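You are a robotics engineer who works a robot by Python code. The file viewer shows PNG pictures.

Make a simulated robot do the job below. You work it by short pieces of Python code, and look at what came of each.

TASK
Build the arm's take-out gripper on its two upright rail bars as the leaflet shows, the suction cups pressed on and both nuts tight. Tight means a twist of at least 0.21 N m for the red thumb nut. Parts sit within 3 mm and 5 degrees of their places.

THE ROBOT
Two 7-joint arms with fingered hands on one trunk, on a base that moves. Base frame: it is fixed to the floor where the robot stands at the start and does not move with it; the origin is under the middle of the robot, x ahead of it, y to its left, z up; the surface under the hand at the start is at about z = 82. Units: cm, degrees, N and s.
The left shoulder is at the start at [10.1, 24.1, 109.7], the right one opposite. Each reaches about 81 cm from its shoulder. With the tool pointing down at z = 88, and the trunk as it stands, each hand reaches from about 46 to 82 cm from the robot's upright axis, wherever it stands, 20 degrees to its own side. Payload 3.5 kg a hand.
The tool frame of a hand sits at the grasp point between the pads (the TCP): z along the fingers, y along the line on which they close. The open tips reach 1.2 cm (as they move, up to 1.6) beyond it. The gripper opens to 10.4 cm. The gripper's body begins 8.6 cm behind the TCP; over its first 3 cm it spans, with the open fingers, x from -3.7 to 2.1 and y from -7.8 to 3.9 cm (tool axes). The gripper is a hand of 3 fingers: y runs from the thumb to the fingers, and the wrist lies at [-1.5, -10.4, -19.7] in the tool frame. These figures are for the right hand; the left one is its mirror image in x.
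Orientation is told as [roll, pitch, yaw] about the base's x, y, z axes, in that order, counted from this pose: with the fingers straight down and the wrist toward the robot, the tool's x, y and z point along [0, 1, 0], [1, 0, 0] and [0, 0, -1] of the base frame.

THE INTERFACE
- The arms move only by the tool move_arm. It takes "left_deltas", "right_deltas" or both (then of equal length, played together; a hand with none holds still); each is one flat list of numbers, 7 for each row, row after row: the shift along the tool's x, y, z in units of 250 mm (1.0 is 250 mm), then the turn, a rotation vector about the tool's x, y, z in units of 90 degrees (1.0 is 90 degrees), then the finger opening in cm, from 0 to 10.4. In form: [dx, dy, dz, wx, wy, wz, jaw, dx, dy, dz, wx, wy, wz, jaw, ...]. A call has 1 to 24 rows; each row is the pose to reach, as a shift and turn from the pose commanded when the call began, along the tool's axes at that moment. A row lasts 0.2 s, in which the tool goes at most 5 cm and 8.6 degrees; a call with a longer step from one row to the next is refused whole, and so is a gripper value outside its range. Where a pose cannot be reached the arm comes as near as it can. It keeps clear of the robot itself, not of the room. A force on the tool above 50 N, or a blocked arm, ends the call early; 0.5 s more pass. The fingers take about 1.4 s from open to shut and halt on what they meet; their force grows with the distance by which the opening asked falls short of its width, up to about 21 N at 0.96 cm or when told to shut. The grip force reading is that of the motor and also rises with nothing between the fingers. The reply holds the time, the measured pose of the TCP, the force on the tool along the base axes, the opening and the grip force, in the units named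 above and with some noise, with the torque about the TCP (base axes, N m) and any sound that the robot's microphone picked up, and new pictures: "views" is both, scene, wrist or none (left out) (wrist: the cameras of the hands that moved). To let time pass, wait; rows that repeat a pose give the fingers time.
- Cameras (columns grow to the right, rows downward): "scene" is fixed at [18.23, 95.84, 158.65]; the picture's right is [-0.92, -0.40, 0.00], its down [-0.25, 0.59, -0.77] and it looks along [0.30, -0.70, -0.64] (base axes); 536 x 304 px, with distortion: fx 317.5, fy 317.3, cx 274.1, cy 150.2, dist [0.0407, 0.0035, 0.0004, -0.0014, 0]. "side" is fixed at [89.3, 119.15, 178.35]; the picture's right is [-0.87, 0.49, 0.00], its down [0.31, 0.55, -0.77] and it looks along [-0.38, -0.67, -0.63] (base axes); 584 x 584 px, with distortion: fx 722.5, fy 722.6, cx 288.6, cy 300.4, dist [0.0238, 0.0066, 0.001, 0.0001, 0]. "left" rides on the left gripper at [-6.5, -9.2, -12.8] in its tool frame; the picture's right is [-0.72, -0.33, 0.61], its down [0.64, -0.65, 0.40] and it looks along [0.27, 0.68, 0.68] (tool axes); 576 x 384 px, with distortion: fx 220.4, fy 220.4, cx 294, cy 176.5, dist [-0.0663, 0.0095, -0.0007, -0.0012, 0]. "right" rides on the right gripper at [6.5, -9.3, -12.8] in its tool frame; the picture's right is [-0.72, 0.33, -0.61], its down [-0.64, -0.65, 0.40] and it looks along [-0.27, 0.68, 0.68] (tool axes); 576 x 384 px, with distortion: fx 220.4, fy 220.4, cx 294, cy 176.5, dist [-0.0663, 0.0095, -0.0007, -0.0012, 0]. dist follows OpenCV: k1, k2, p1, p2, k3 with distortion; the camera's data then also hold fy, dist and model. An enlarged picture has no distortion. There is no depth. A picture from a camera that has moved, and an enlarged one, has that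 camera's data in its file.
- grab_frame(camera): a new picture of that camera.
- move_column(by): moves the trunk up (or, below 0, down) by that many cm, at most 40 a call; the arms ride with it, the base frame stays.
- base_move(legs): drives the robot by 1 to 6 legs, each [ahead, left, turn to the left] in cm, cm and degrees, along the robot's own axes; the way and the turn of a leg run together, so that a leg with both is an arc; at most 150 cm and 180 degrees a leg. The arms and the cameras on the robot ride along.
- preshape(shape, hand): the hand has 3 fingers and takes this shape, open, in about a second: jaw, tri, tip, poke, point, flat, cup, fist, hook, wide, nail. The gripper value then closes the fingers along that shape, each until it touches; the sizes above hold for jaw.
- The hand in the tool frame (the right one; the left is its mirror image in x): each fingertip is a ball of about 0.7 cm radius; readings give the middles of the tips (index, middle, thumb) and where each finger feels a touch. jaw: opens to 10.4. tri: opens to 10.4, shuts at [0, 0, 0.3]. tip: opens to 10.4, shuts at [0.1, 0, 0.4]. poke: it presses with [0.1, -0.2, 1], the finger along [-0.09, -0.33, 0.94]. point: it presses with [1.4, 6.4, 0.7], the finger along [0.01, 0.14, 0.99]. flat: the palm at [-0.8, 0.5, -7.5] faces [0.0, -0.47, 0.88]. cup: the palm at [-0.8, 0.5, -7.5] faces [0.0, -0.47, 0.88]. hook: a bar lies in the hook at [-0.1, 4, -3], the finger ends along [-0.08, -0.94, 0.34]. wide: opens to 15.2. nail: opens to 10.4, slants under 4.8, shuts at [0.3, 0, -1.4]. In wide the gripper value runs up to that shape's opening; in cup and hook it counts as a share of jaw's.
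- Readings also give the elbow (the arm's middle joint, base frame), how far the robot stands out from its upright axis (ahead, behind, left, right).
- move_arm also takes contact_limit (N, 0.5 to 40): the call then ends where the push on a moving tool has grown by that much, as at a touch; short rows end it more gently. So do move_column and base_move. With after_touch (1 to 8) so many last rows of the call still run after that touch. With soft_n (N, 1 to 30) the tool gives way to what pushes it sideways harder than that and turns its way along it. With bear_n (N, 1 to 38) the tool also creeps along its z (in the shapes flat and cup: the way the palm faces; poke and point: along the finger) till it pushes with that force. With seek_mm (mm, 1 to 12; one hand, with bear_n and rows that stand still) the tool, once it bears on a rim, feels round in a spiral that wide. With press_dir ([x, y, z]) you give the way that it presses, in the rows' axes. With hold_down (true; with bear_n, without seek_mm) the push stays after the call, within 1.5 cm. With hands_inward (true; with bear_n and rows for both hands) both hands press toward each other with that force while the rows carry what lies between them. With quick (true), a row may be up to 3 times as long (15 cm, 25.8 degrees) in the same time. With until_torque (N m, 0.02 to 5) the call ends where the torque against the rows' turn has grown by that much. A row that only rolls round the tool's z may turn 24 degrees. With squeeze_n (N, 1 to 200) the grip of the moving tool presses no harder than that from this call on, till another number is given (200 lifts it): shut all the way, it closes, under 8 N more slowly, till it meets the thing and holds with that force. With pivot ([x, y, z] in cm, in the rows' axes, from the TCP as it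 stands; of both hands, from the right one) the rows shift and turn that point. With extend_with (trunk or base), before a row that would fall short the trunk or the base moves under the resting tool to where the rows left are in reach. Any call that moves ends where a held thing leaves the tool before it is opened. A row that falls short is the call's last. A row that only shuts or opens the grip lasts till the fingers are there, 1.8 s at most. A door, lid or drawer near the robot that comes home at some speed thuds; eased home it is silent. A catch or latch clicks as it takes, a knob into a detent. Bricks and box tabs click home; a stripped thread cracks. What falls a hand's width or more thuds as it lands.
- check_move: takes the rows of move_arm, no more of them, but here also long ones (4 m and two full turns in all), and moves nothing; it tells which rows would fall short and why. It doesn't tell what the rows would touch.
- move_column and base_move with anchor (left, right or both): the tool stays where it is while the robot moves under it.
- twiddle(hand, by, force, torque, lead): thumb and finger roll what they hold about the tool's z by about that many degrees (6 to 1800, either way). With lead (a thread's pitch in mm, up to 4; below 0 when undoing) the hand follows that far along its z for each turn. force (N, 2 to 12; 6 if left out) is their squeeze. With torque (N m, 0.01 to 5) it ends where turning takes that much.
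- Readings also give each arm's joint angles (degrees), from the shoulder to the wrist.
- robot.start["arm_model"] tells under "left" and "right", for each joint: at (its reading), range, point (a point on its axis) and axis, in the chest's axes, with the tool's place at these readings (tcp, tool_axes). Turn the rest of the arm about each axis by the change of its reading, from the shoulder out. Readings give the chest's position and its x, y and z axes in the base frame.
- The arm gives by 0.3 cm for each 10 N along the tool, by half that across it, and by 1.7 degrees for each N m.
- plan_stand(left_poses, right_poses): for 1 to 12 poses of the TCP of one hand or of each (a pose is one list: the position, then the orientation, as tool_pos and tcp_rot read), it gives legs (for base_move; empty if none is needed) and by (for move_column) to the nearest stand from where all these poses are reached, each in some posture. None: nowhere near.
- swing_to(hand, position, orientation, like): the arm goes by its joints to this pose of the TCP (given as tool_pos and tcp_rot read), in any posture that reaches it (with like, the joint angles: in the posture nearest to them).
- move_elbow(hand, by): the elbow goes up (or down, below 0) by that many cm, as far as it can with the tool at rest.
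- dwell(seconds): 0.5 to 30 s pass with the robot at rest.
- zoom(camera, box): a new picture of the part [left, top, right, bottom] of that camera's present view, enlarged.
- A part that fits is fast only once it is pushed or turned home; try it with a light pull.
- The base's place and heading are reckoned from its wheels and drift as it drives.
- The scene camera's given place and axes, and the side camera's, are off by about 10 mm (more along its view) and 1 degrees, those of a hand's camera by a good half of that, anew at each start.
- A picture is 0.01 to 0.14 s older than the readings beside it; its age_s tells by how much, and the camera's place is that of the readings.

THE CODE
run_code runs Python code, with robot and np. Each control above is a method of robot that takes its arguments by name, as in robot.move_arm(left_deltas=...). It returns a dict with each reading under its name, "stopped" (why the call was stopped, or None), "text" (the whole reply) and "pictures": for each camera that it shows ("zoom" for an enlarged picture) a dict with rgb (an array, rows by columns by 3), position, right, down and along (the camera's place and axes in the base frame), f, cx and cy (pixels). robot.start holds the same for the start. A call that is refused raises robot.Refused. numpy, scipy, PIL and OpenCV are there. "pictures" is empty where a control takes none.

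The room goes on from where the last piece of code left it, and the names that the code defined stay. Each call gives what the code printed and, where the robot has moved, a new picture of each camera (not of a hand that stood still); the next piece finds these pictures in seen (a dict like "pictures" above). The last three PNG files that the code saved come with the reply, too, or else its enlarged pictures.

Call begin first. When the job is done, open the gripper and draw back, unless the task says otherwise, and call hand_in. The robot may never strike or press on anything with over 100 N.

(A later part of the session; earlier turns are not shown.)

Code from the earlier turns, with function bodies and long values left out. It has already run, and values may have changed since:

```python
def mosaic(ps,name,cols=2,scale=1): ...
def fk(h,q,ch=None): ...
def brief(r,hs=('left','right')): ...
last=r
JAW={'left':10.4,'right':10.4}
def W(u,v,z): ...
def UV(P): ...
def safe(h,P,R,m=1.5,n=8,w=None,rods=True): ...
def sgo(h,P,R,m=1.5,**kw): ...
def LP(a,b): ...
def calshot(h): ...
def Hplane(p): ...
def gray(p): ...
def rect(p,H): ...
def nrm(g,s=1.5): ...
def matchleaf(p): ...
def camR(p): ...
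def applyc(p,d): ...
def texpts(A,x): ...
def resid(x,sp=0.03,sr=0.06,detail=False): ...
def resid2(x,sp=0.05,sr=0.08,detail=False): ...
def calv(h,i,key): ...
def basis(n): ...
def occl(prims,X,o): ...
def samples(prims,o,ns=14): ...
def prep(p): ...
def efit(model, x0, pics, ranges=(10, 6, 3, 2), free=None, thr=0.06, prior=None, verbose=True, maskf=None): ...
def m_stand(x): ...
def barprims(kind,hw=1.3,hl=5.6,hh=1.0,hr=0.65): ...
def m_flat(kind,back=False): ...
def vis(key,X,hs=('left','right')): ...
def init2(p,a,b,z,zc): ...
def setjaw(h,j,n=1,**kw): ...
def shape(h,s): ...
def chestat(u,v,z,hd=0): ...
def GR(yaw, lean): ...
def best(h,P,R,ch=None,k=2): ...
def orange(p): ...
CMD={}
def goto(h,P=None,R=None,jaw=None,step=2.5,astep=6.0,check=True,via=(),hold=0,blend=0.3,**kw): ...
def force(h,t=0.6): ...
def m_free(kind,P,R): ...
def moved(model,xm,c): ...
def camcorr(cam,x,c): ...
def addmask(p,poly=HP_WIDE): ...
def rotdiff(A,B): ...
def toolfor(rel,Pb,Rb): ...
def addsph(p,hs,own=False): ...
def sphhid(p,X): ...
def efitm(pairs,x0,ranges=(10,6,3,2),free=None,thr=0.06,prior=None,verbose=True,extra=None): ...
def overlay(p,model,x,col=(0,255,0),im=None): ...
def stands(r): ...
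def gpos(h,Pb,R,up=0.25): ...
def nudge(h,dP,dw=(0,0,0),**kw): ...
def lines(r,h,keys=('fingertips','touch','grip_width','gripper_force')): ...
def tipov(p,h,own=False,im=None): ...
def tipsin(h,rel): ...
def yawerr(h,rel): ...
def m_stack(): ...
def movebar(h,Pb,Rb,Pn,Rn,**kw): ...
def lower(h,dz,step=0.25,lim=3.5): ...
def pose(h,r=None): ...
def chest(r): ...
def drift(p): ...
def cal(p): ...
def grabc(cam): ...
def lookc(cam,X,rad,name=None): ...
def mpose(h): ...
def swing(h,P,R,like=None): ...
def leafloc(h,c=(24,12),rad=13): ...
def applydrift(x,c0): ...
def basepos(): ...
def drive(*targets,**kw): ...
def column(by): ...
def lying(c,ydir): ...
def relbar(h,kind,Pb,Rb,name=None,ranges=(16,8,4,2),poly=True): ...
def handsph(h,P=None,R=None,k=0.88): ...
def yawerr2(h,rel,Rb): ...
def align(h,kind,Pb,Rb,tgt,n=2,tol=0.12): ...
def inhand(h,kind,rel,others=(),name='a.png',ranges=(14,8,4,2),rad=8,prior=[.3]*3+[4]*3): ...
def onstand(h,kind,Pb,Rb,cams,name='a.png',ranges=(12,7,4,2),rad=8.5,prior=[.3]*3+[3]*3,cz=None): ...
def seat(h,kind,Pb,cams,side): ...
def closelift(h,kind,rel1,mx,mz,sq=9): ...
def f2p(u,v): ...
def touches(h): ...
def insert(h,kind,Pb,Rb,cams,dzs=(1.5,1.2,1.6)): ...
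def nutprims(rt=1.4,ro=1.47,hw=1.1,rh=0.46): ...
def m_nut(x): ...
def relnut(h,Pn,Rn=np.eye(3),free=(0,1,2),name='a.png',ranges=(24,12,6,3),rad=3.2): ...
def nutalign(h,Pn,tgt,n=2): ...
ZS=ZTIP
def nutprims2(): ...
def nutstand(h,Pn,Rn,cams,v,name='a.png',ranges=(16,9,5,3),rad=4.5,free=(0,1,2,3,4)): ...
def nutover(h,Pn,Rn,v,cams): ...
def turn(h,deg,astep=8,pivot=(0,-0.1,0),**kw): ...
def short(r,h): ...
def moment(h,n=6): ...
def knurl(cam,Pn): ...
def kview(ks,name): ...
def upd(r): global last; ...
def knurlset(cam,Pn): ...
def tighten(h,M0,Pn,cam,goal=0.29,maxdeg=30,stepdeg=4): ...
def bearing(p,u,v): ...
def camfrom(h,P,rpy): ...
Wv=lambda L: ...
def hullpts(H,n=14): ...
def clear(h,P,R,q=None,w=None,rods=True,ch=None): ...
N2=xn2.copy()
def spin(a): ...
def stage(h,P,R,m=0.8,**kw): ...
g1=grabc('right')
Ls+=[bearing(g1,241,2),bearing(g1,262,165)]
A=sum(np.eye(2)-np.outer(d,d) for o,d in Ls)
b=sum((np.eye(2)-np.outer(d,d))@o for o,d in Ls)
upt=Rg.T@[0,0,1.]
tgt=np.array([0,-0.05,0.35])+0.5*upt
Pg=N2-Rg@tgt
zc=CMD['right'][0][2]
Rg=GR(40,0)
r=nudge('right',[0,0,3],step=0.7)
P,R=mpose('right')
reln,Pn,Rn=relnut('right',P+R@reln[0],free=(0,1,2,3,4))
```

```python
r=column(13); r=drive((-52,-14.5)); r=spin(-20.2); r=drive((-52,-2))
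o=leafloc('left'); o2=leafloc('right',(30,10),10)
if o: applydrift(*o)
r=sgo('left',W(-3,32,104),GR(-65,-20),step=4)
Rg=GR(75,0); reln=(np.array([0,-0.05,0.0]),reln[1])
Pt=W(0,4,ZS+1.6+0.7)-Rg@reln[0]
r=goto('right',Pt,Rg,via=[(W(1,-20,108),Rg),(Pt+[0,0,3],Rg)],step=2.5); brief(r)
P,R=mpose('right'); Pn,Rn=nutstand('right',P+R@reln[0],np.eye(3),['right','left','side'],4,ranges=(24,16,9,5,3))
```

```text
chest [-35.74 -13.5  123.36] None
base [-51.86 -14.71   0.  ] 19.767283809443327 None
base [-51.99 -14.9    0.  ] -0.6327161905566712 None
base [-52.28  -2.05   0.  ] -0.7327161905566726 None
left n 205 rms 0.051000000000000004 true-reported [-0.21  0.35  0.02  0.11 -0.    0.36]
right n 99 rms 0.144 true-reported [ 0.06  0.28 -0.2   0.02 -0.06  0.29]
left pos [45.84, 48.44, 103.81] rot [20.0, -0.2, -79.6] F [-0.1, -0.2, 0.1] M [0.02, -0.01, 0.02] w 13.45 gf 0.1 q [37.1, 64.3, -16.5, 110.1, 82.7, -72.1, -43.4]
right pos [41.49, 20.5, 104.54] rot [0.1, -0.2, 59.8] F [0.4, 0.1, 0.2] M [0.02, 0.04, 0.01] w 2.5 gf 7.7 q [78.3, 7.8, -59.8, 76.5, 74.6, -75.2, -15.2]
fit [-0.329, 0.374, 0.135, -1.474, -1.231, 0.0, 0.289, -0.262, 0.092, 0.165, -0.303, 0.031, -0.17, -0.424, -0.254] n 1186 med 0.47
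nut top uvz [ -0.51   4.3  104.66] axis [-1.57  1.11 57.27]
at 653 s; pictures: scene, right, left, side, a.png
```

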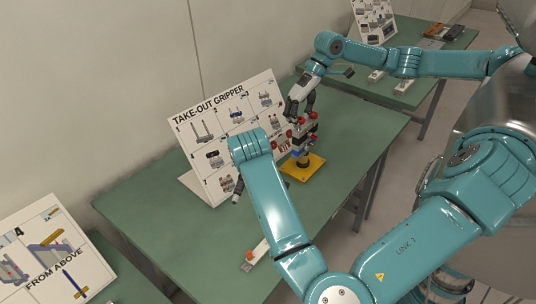

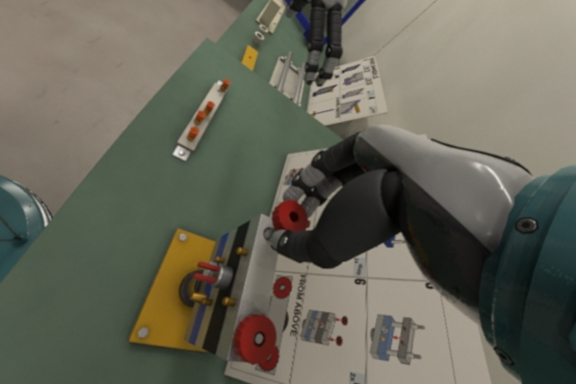

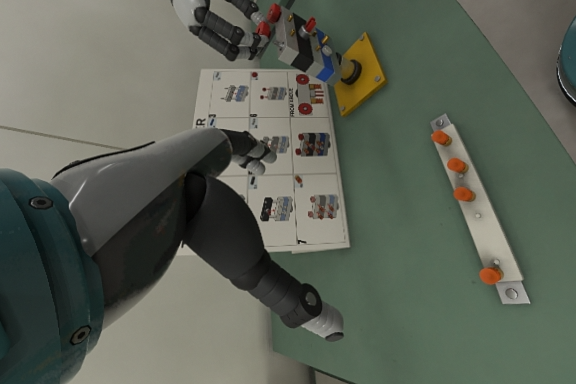

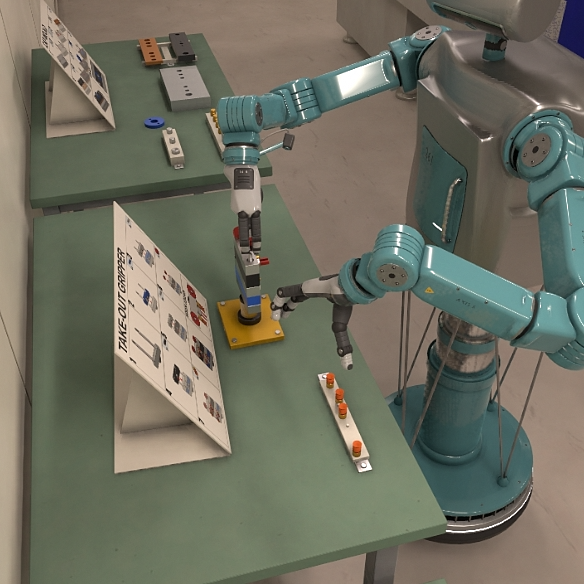

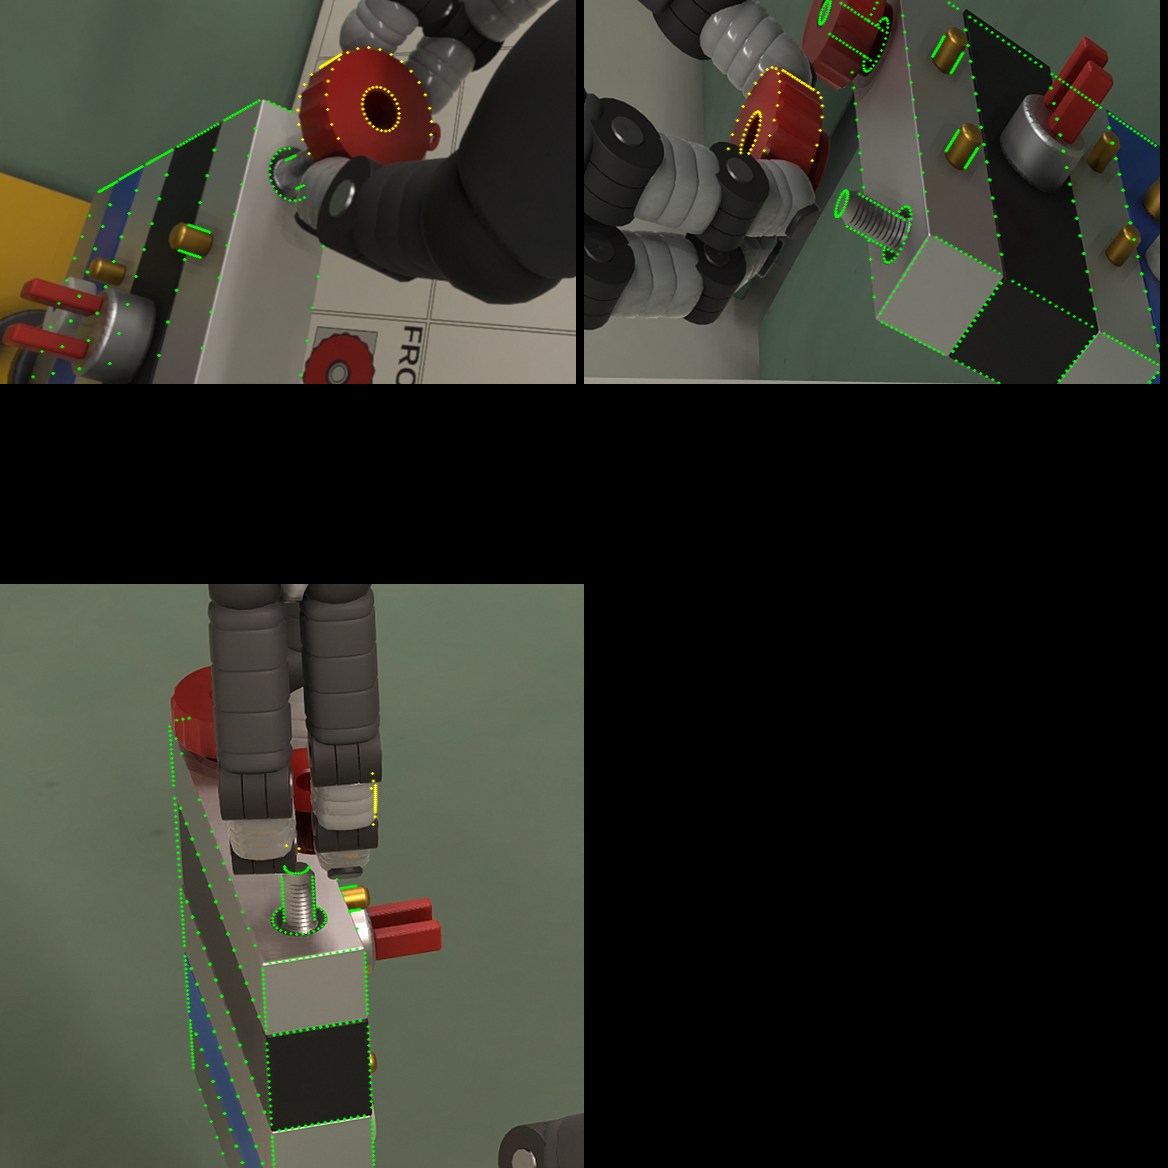

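```python
cams=['right','left','scene']
Pn,Rn=nutover('right',Pn,Rn,4,cams)
z0=last['right_tool_pos'][2]
r=lower('right',1.1,0.12,2.5)
if not r['stopped']: r=lower('right',0.8,0.08,2.5)
Pn,Rn=nutstand('right',Pn+[0,0,last['right_tool_pos'][2]-z0],Rn,cams,4); lines(last,'right')
if Pn[2]<102.7:
    for i in range(2):
        r=turn('right',36,bear_n=2.5,until_torque=0.12)
        if r['stopped']: break
    Pn,Rn=nutstand('right',Pn,np.eye(3),cams,4); lines(last,'right')
```

```text
fit [0.104, 0.152, -0.035, 0.378, -0.507, 0.0, 0.158, -0.282, 0.289, 0.168, -0.291, 0.042, 0.059, -0.129, -0.004] n 1228 med 0.44
nut top uvz [  0.06   4.17 103.79] axis [-0.86 -0.16 57.29]
fit [0.02, -0.085, -0.122, -0.365, 0.764, 0.0, 0.072, -0.201, 0.143, 0.158, -0.222, 0.064, 0.061, -0.137, -0.017] n 1236 med 0.41
nut top uvz [  0.04   3.92 103.71] axis [ 0.39  0.5  57.3 ]
fit [-0.006, -0.044, -0.018, 0.063, -0.37, 0.0, 0.17, -0.246, 0.159, 0.149, -0.23, 0.065, 0.061, -0.136, -0.014] n 1238 med 0.4
nut top uvz [  0.01   3.96 103.81] axis [-0.23 -0.01 57.3 ]
z 102.76 F uvz [-0.05 -0.   -0.23] M [-0.01 -0.01 -0.01]
STOPPED: stopped in row 5 (right hand): the force on the tool changed by as much as was asked; the commanded pose now lies on the row's line, as far along as the tool got
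z 102.29 F uvz [-1.63  0.83 -1.03] M [ 0.01  0.01 -0.02]
fit [-0.046, 0.065, -0.058, -0.037, 1.018, 0.0, 0.125, -0.226, 0.205, 0.162, -0.226, 0.066, 0.06, -0.13, -0.01] n 1141 med 0.37
nut top uvz [ -0.06   4.01 102.47] axis [ 0.75  0.29 57.29]
right_grip_width: 2.63 ; right_gripper_force: 7.9 ; right_fingertips: [[0.91, 1.9, 0.38], [-0.92, 1.77, 0.29], [0.01, -1.98, 0.16]] ; right_touch: [[0.66, 1.47, 0.27], [-0.72, 1.29, 0.39], [-0.04, -1.39, 0.29]]
turn [2.0, 0.6, 23.9] [41.88, 20.09, 102.23] F [-3.7, 0.9, 2.7] M [-0.01, 0.06, 0.02] None []
turn [1.3, 1.4, -11.9] [41.92, 20.02, 102.17] F [-3.3, 0.4, 2.0] M [-0.04, 0.04, 0.04] None []
fit [0.051, -0.056, -0.068, 0.914, -0.473, 0.0, 0.166, -0.079, 0.132, 0.169, -0.179, 0.113, 0.043, -0.074, 0.041] n 1344 med 0.46
nut top uvz [  0.01   3.97 102.41] axis [-0.22 -1.01 57.29]
right_grip_width: 2.36 ; right_gripper_force: 8.2 ; right_fingertips: [[0.81, 1.64, 0.33], [-0.87, 1.69, 0.39], [-0.06, -2.01, 0.31]] ; right_touch: [[0.75, 1.16, 0.27], [-0.54, 1.14, 0.42], [-0.01, -1.61, 0.36]]
at 663 s; pictures: scene, right, side, a.png
```

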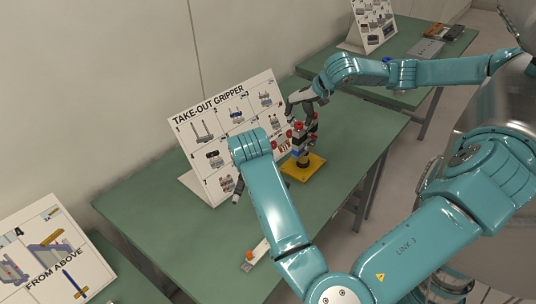

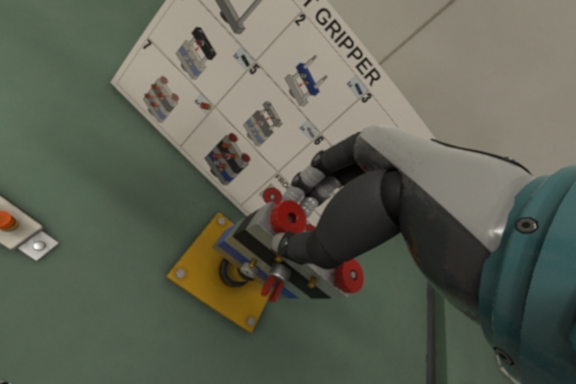

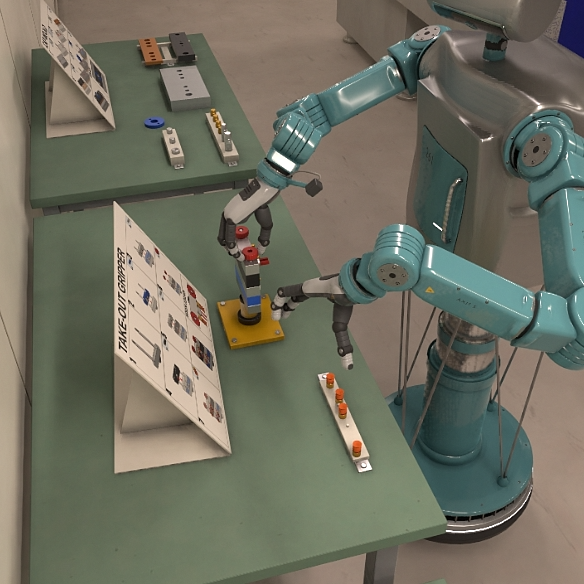

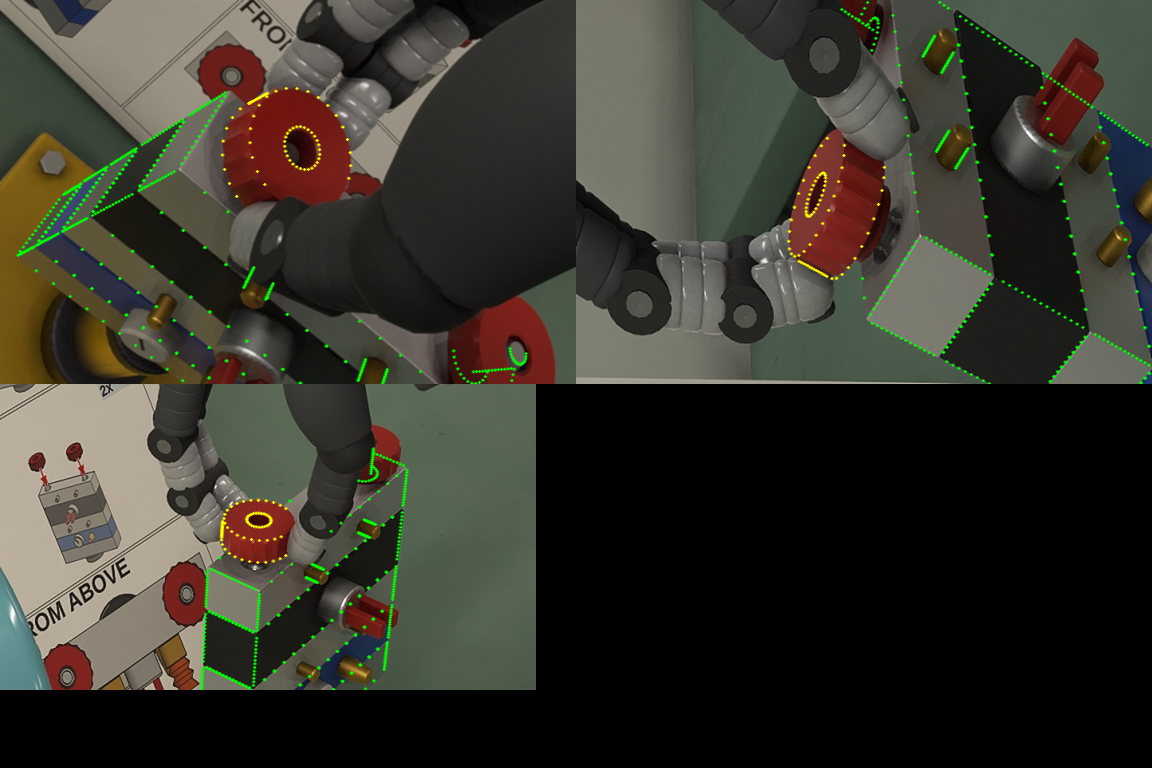

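```python
setjaw('right',5.0)
P,R=CMD['right']; r=goto('right',P,GR(35,0),astep=8)
shape('right','tip'); setjaw('right',4.2)
reln,Pn_=nutalign('right',Pn+[0,0,0.2],[0,-0.05,-0.05],3)
r=upd(robot.twiddle(hand='right',by=720,force=6,torque=0.1,lead=1.5)); CMD['right']=pose('right'); print(r['stopped'])
Pn,Rn=nutstand('right',Pn-[0,0,0.28],np.eye(3),cams,4)
if not r['stopped']:
    r=upd(robot.twiddle(hand='right',by=600,force=6,torque=0.1,lead=1.5)); CMD['right']=pose('right'); print(r['stopped'])
    Pn,Rn=nutstand('right',Pn-[0,0,0.1],np.eye(3),cams,4)
```

```text
fit [0.155, -0.115, -0.109, 0.0, 0.0, 0.0] n 78 med 0.44
nut in tool [ 0.21 -0.16 -0.32]
fit [-0.007, -0.165, 0.109, 0.0, 0.0, 0.0] n 76 med 0.38
nut in tool [ 0.02 -0.01  0.03]
NOTE ['fingers rolled: 721.0', 'strokes: 18']
None
fit [-0.054, 0.069, -0.035, 0.184, 0.297, 0.0, 0.122, -0.251, 0.209, 0.143, -0.07, 0.119, 0.032, -0.02, 0.086] n 1155 med 0.45
nut top uvz [ -0.06   4.02 102.09] axis [ 0.33 -0.1  57.3 ]
NOTE ['fingers rolled: 343.0', 'strokes: 10']
the twist at the wrist rose to the torque asked for
fit [0.052, -0.04, -0.051, 0.498, -0.467, 0.0, -0.068, -0.136, 0.169, 0.122, -0.028, 0.137, -0.001, -0.0, 0.111] n 1239 med 0.51
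nut top uvz [ -0.     3.99 101.94] axis [-0.32 -0.6  57.3 ]
at 742 s; pictures: scene, right, side, a.png
```

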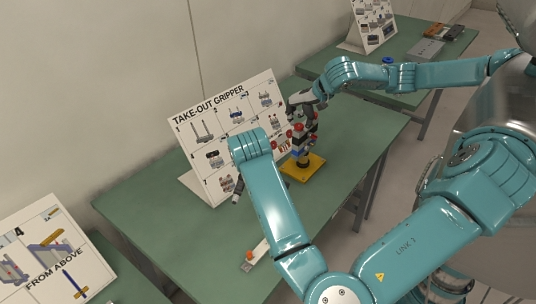

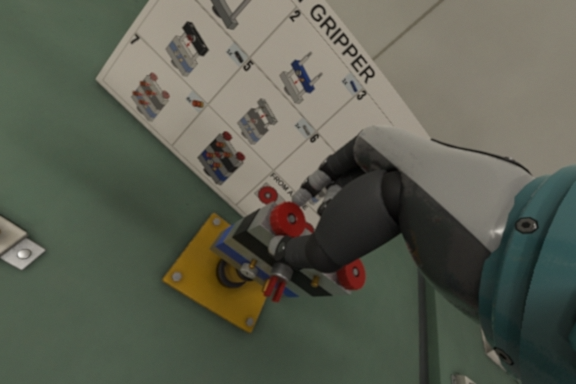

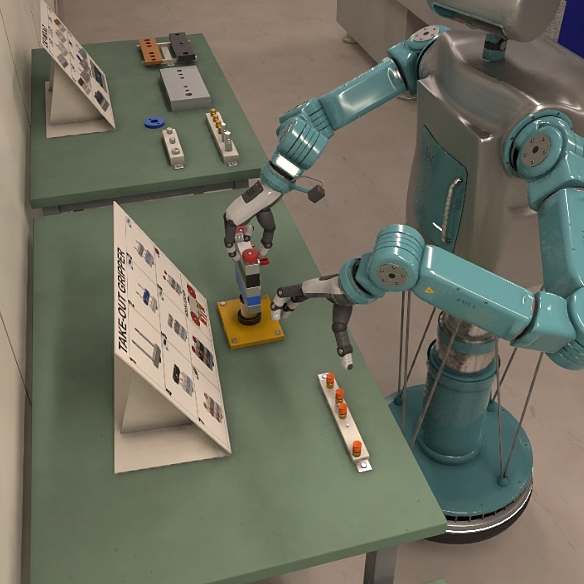

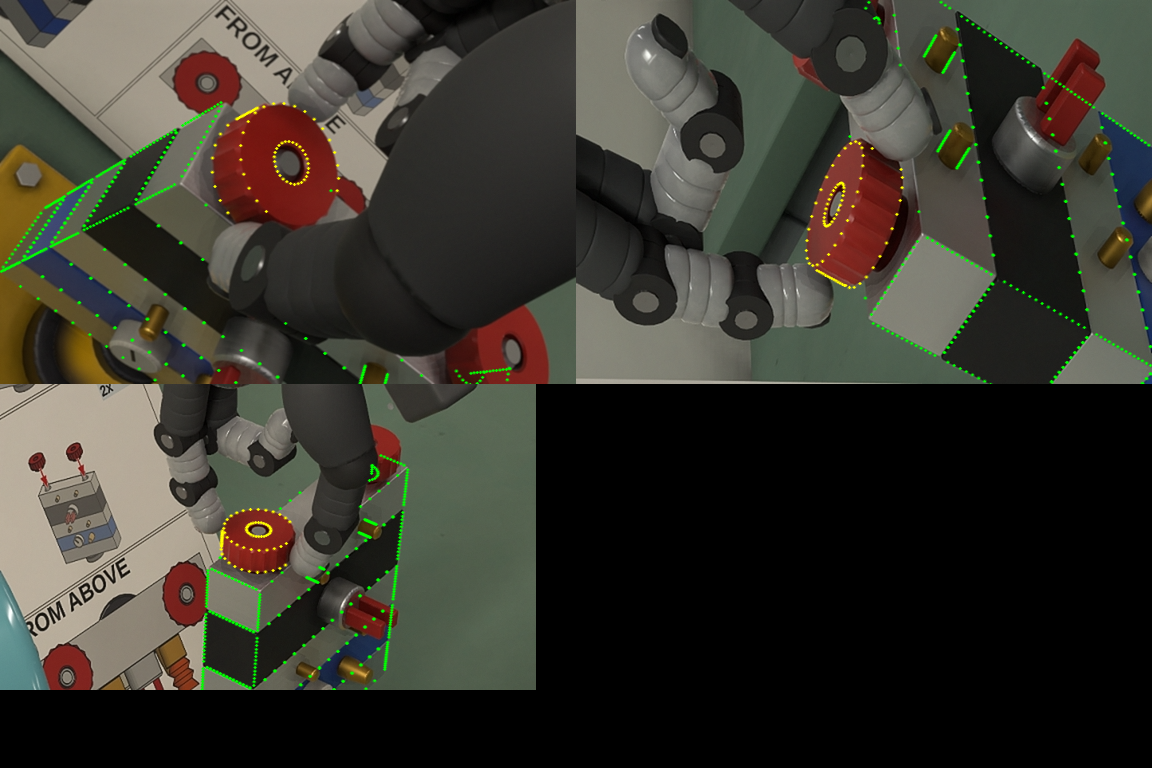

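```python
import inspect
print(UV(Pn), UV(CMD['right'][0]), JAW)
```

```text
[ -0.     3.99 101.94] [  0.4    3.79 101.88] {'left': 13.5, 'right': 4.2}
at 742 s; pictures: none, as the robot has not moved
```

```python
setjaw('right',5.0)
goto('right',CMD['right'][0],GR(45,0),astep=8)
shape('right','tri'); setjaw('right',4.0)
reln,Pn2=nutalign('right',Pn+[0,0,0.2],[0,-0.12,-0.15],3)
print(UV(Pn2),UV(CMD['right'][0]))
M0,F0=moment('right'); print(M0,F0)
```

```text
fit [0.152, -0.117, -0.138, 0.0, 0.0, 0.0] n 77 med 0.75
nut in tool [ 0.14 -0.03 -0.07]
fit [0.006, -0.075, 0.12, 0.0, 0.0, 0.0] n 76 med 0.62
nut in tool [-0.03 -0.19 -0.18]
[  0.2    3.85 102.12] [  0.36   3.96 101.8 ]
[ 0.   -0.01 -0.02] [0.05 0.02 0.06]
at 751 s; pictures: scene, right, side, a.png
```

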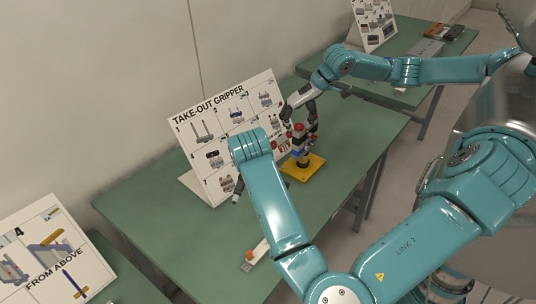

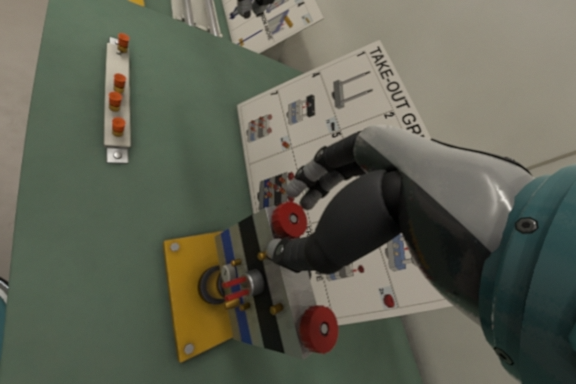

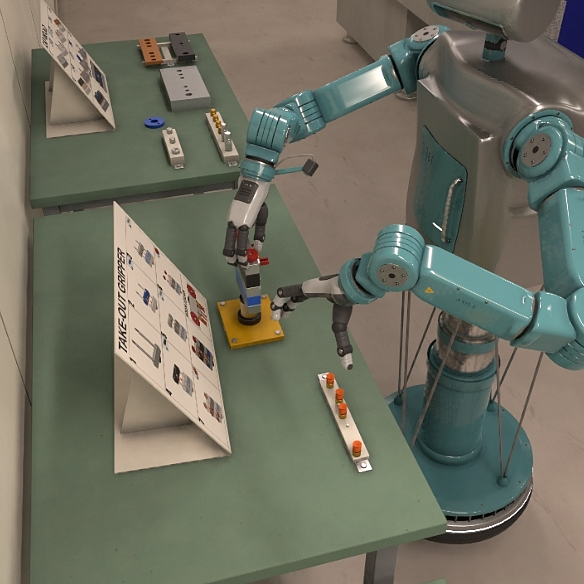

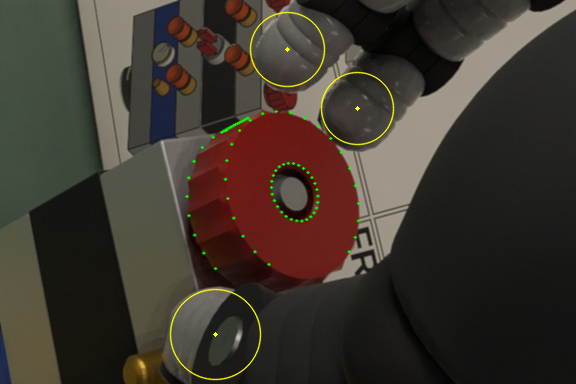

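```python
setjaw('right',0,n=5,squeeze_n=200); lines(last,'right')
tq=tighten('right',M0,Pn+[0,0,0.1],'left',goal=0.29,maxdeg=36)
```

```text
right_grip_width: 2.11 ; right_gripper_force: 14.8 ; right_fingertips: [[0.87, 1.65, 0.32], [-0.91, 1.65, 0.35], [0.01, -2.08, 0.29]] ; right_touch: [[0.89, 1.17, 0.33], [-0.6, 1.13, 0.33], [0.15, -1.58, 0.25]]
turn [-0.2, 0.0, 26.3] [41.93, 20.17, 101.76] F [0.3, -0.2, -0.2] M [-0.04, 0.02, 0.04] None []
   deg 4 torque 0.080 F [ 1.06 -1.49  0.19]
turn [0.0, -0.2, 22.6] [41.93, 20.15, 101.76] F [0.8, -1.6, 0.2] M [-0.02, 0.02, 0.05] None []
   deg 8 torque 0.120 F [ 0.33 -0.85 -0.23]
turn [-0.1, -0.3, 18.6] [41.91, 20.16, 101.76] F [-0.5, 0.2, 0.5] M [0.0, -0.04, 0.15] None []
   deg 12 torque 0.170 F [-1.09  0.92 -0.23]
turn [-0.1, -0.3, 14.6] [41.85, 20.45, 101.87] F [-1.2, 0.4, 0.3] M [0.03, 0.04, 0.2] None []
   deg 16 torque 0.227 F [-0.95  0.52 -0.02]
turn [-0.1, -0.2, 10.7] [41.85, 20.44, 101.86] F [0.0, 1.7, 0.8] M [0.02, 0.02, 0.14] None []
   deg 20 torque 0.203 F [-0.14  1.86  0.28]
turn [-0.1, -0.2, 6.4] [41.88, 20.47, 101.87] F [0.0, 0.6, -0.1] M [0.0, -0.02, 0.2] None []
   deg 24 torque 0.233 F [0.32 0.6  0.04]
turn [0.0, -0.2, 2.5] [41.87, 20.4, 101.9] F [-1.1, 0.6, -0.7] M [0.02, 0.03, 0.19] None []
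   deg 28 torque 0.233 F [-0.52  0.12 -0.19]
turn [-0.2, 0.0, -1.2] [41.87, 20.42, 101.89] F [0.6, -0.4, 0.6] M [-0.02, 0.0, 0.21] None []
   deg 32 torque 0.217 F [ 0.24 -0.24  0.07]
turn [-0.1, -0.2, -5.4] [41.87, 20.41, 101.86] F [-0.6, 0.7, -0.4] M [0.0, -0.02, 0.26] None []
   deg 36 torque 0.250 F [ 0.02  0.16 -0.39]
held torque 0.230 [-0.01  0.    0.18]
right_grip_width: 1.9 ; right_gripper_force: 20.6 ; right_fingertips: [[0.89, 1.54, 0.34], [-0.9, 1.69, 0.38], [0.03, -1.99, 0.22]] ; right_touch: [[0.67, 1.3, 0.45], [-0.74, 1.24, 0.42], [0.08, -1.53, 0.33]]
at 775 s; pictures: scene, right, side, b.png
```

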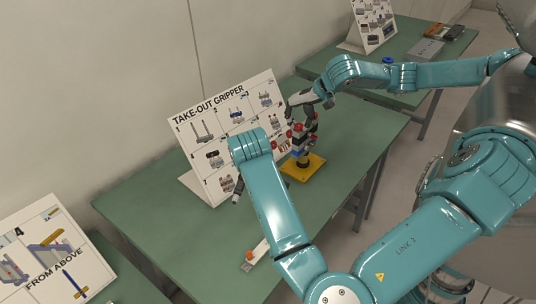

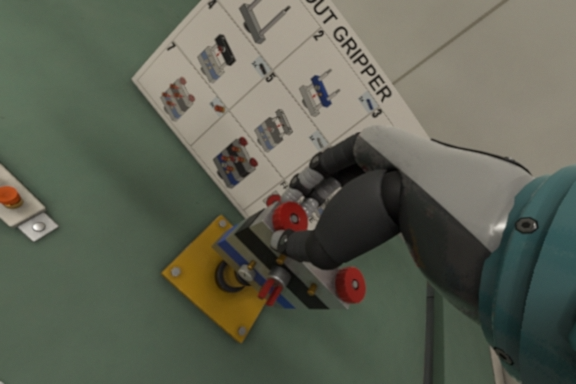

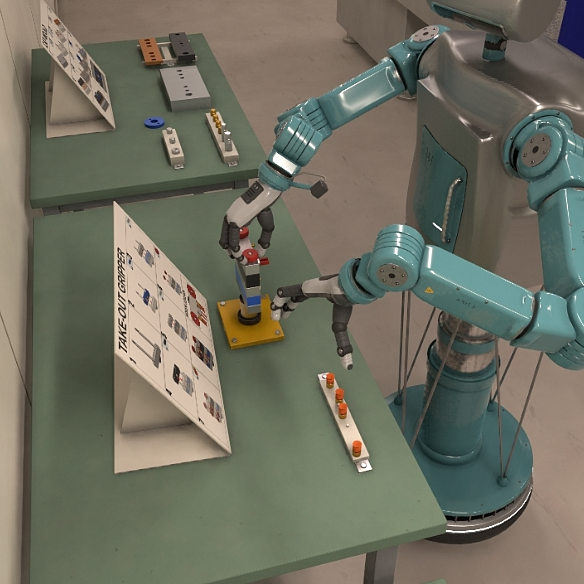

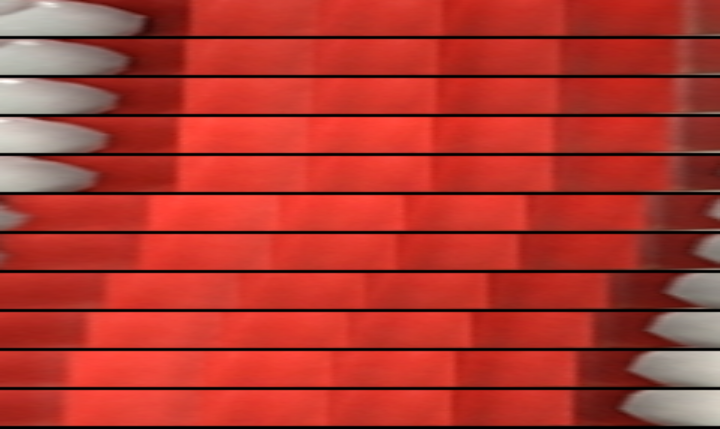

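```python
setjaw('right',4.6)
goto('right',CMD['right'][0],GR(45,0),astep=8)
setjaw('right',4.0)
reln,Pn2=nutalign('right',Pn+[0,0,0.2],[0,-0.12,-0.15],3)
print(UV(Pn2),UV(CMD['right'][0]))
M0,F0=moment('right'); print(M0,F0)
setjaw('right',0,n=5,squeeze_n=200); lines(last,'right')
tq=tighten('right',M0,Pn+[0,0,0.1],'left',goal=0.29,maxdeg=36)
```

```text
fit [0.219, -0.171, -0.159, 0.0, 0.0, 0.0] n 73 med 0.51
nut in tool [ 0.03 -0.08 -0.1 ]
[  0.25   3.88 101.98] [  0.3    3.95 101.88]
[ 0.   -0.01  0.  ] [0.08 0.13 0.05]
right_grip_width: 2.26 ; right_gripper_force: 14.5 ; right_fingertips: [[0.85, 1.81, 0.41], [-0.92, 1.55, 0.35], [-0.04, -2.09, 0.29]] ; right_touch: [[0.66, 1.35, 0.35], [-0.7, 1.16, 0.45], [0.05, -1.47, 0.33]]
turn [-0.2, -0.2, 25.8] [41.9, 20.29, 101.88] F [-0.1, 1.5, 1.2] M [-0.01, 0.03, 0.06] None []
   deg 4 torque 0.068 F [-1.56  1.83  1.01]
turn [-0.1, 0.1, 21.9] [41.77, 20.23, 101.9] F [-2.9, 1.9, 0.3] M [0.03, 0.01, 0.16] None []
   deg 8 torque 0.185 F [-1.29  2.53  0.25]
turn [0.1, 0.0, 18.2] [41.79, 20.21, 101.92] F [-1.6, 3.9, 0.3] M [0.05, 0.03, 0.23] None []
   deg 12 torque 0.228 F [-1.    2.83  0.16]
turn [0.1, -0.2, 14.1] [41.78, 20.21, 101.91] F [-1.3, 2.1, 1.0] M [-0.01, -0.05, 0.27] None []
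   deg 16 torque 0.228 F [-1.14  2.39  1.33]
turn [0.1, 0.0, 10.2] [41.79, 20.22, 101.92] F [-1.2, 2.9, 0.8] M [0.01, -0.02, 0.23] None []
   deg 20 torque 0.245 F [-1.68  1.71  0.01]
turn [0.2, 0.0, 6.0] [41.8, 20.23, 101.9] F [-3.7, 0.0, -0.8] M [0.0, -0.02, 0.26] None []
   deg 24 torque 0.312 F [-3.2 -0.5  0.1]
held torque 0.310 [-2.66 -0.27 -0.09]
right_grip_width: 2.14 ; right_gripper_force: 21.1 ; right_fingertips: [[0.83, 1.68, 0.33], [-0.89, 1.59, 0.37], [0.0, -2.02, 0.2]] ; right_touch: [[0.58, 1.25, 0.32], [-0.69, 1.18, 0.4], [0.11, -1.48, 0.13]]
at 801 s; pictures: scene, right, side, a.png, b.png
```

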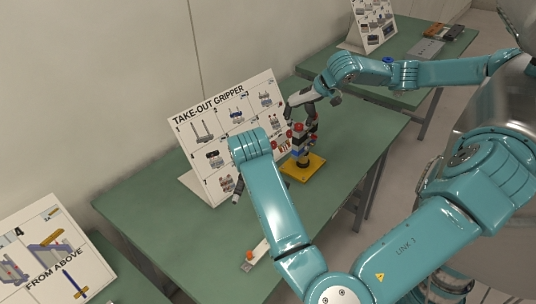

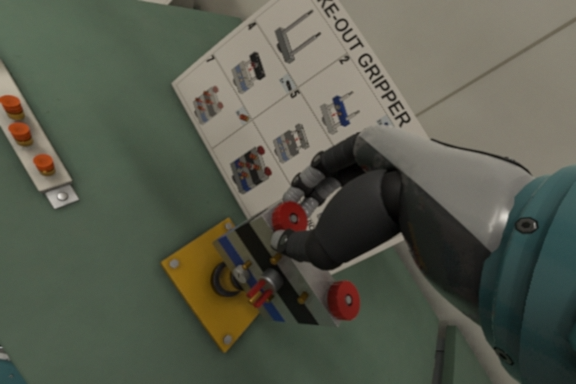

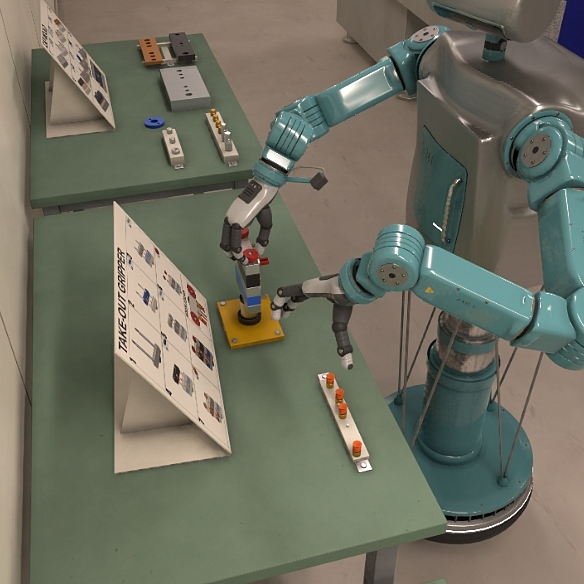

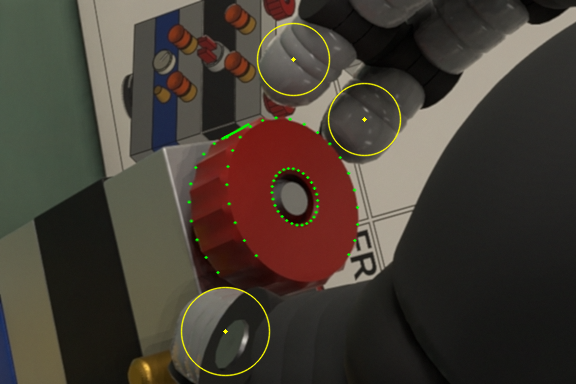

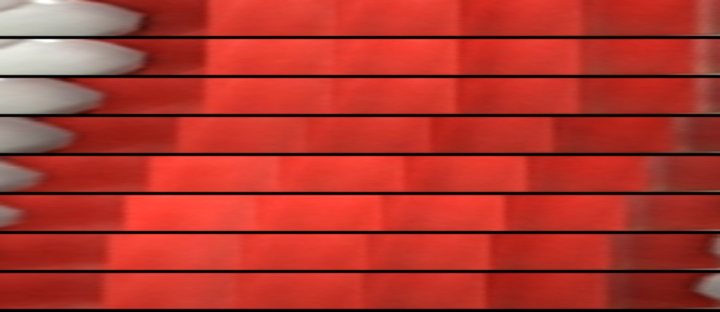

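```python
setjaw('right',4.6)
P0=CMD['right'][0].copy()
goto('right',P0+[0,0,4.0],CMD['right'][1],step=1.5)
PnR=W(0,-4,101.95)
goto('right',W(0.3,-4.05,105.8),GR(45,0),astep=8)
setjaw('right',4.6)
goto('right',W(0.3,-4.05,103.4),GR(45,0),step=1.0,contact_limit=4)
reln,Pn2=nutalign('right',PnR+[0,0,0.1],[0,-0.12,1.35],2)
print(UV(Pn2),UV(CMD['right'][0]))
```

```text
fit [0.092, -0.121, 0.006, 0.0, 0.0, 0.0] n 78 med 0.7
nut in tool [-0.02 -0.21  1.26]
fit [0.021, -0.035, -0.029, 0.0, 0.0, 0.0] n 76 med 0.59
nut in tool [-0.01 -0.21  1.34]
[  0.15  -4.12 102.03] [  0.29  -4.12 103.44]
at 806 s; pictures: scene, right, side, a.png
```

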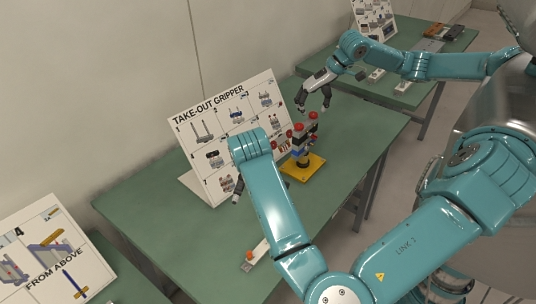

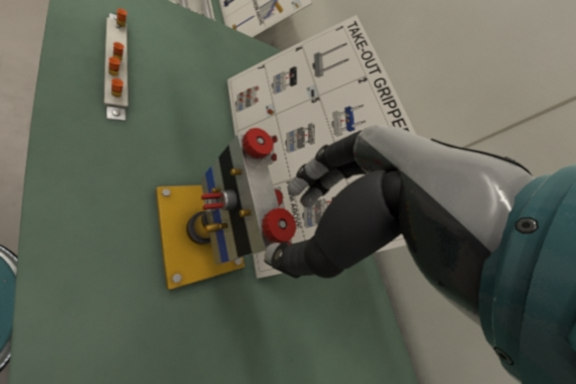

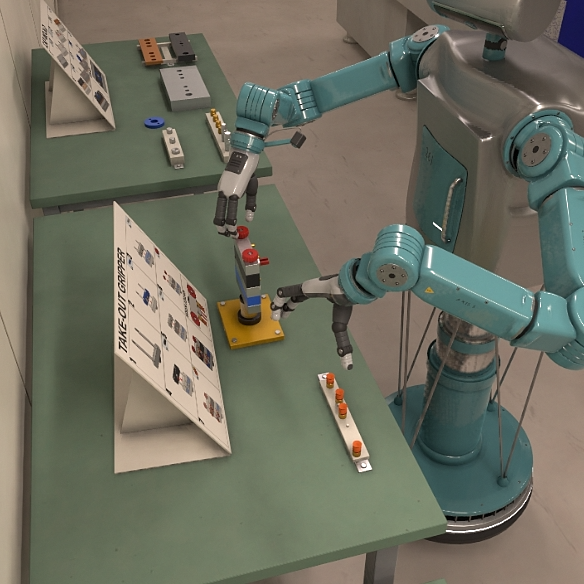

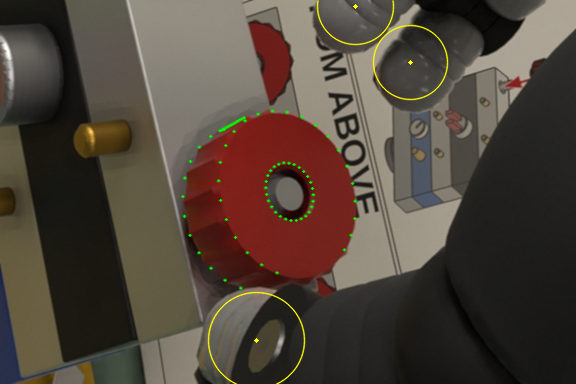

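```python
nudge('right',[0,0,-1.55],step=0.5,contact_limit=4)
setjaw('right',4.0)
reln,Pn2=nutalign('right',PnR+[0,0,0.1],[0,-0.12,-0.15],2)
M0,F0=moment('right'); print(M0,F0)
setjaw('right',0,n=5,squeeze_n=200); lines(last,'right')
tq=tighten('right',M0,PnR+[0,0,0.1],'right',goal=0.265,maxdeg=24,stepdeg=3)
```

```text
fit [0.137, -0.133, -0.005, 0.0, 0.0, 0.0] n 73 med 0.51
nut in tool [-0.06 -0.12 -0.06]
fit [-0.048, -0.046, 0.059, 0.0, 0.0, 0.0] n 74 med 0.53
nut in tool [ 0.03 -0.13 -0.16]
[ 0.    0.01 -0.01] [0.06 0.03 0.03]
right_grip_width: 2.14 ; right_gripper_force: 20.5 ; right_fingertips: [[0.9, 1.71, 0.42], [-0.86, 1.67, 0.33], [0.06, -1.78, 0.27]] ; right_touch: [[0.65, 1.28, 0.35], [-0.66, 1.19, 0.27], [0.02, -1.5, 0.32]]
turn [0.0, 0.4, 27.0] [39.81, 12.49, 101.94] F [-2.3, -0.7, 0.3] M [0.0, -0.01, 0.01] None []
   deg 3 torque 0.055 F [-2.71 -0.7  -0.07]
turn [0.0, 0.2, 24.2] [39.77, 12.6, 101.94] F [-1.0, 0.7, 0.7] M [0.01, -0.06, 0.09] None []
   deg 6 torque 0.135 F [-0.81  0.38 -0.26]
turn [0.2, 0.4, 21.3] [39.79, 12.61, 101.95] F [-2.2, 0.1, -0.1] M [0.03, 0.04, 0.23] None []
   deg 9 torque 0.245 F [-1.85  0.53 -0.06]
turn [0.2, 0.5, 18.6] [39.77, 12.55, 101.88] F [-2.8, 1.1, 0.1] M [0.04, 0.08, 0.27] None []
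   deg 12 torque 0.265 F [-3.2   1.39 -0.09]
turn [-0.1, 0.2, 15.4] [39.78, 12.55, 101.88] F [-4.0, 1.4, 0.7] M [0.0, 0.05, 0.28] None []
   deg 15 torque 0.268 F [-3.55  0.71  0.19]
held torque 0.265 [-3.34  0.68  0.09]
right_grip_width: 2.23 ; right_gripper_force: 20.7 ; right_fingertips: [[0.71, 1.74, 0.29], [-0.88, 1.59, 0.32], [0.13, -2.05, 0.17]] ; right_touch: [[0.6, 1.25, 0.23], [-0.68, 1.13, 0.25], [0.12, -1.48, 0.21]]
at 829 s; pictures: scene, right, side, a.png, b.png
```

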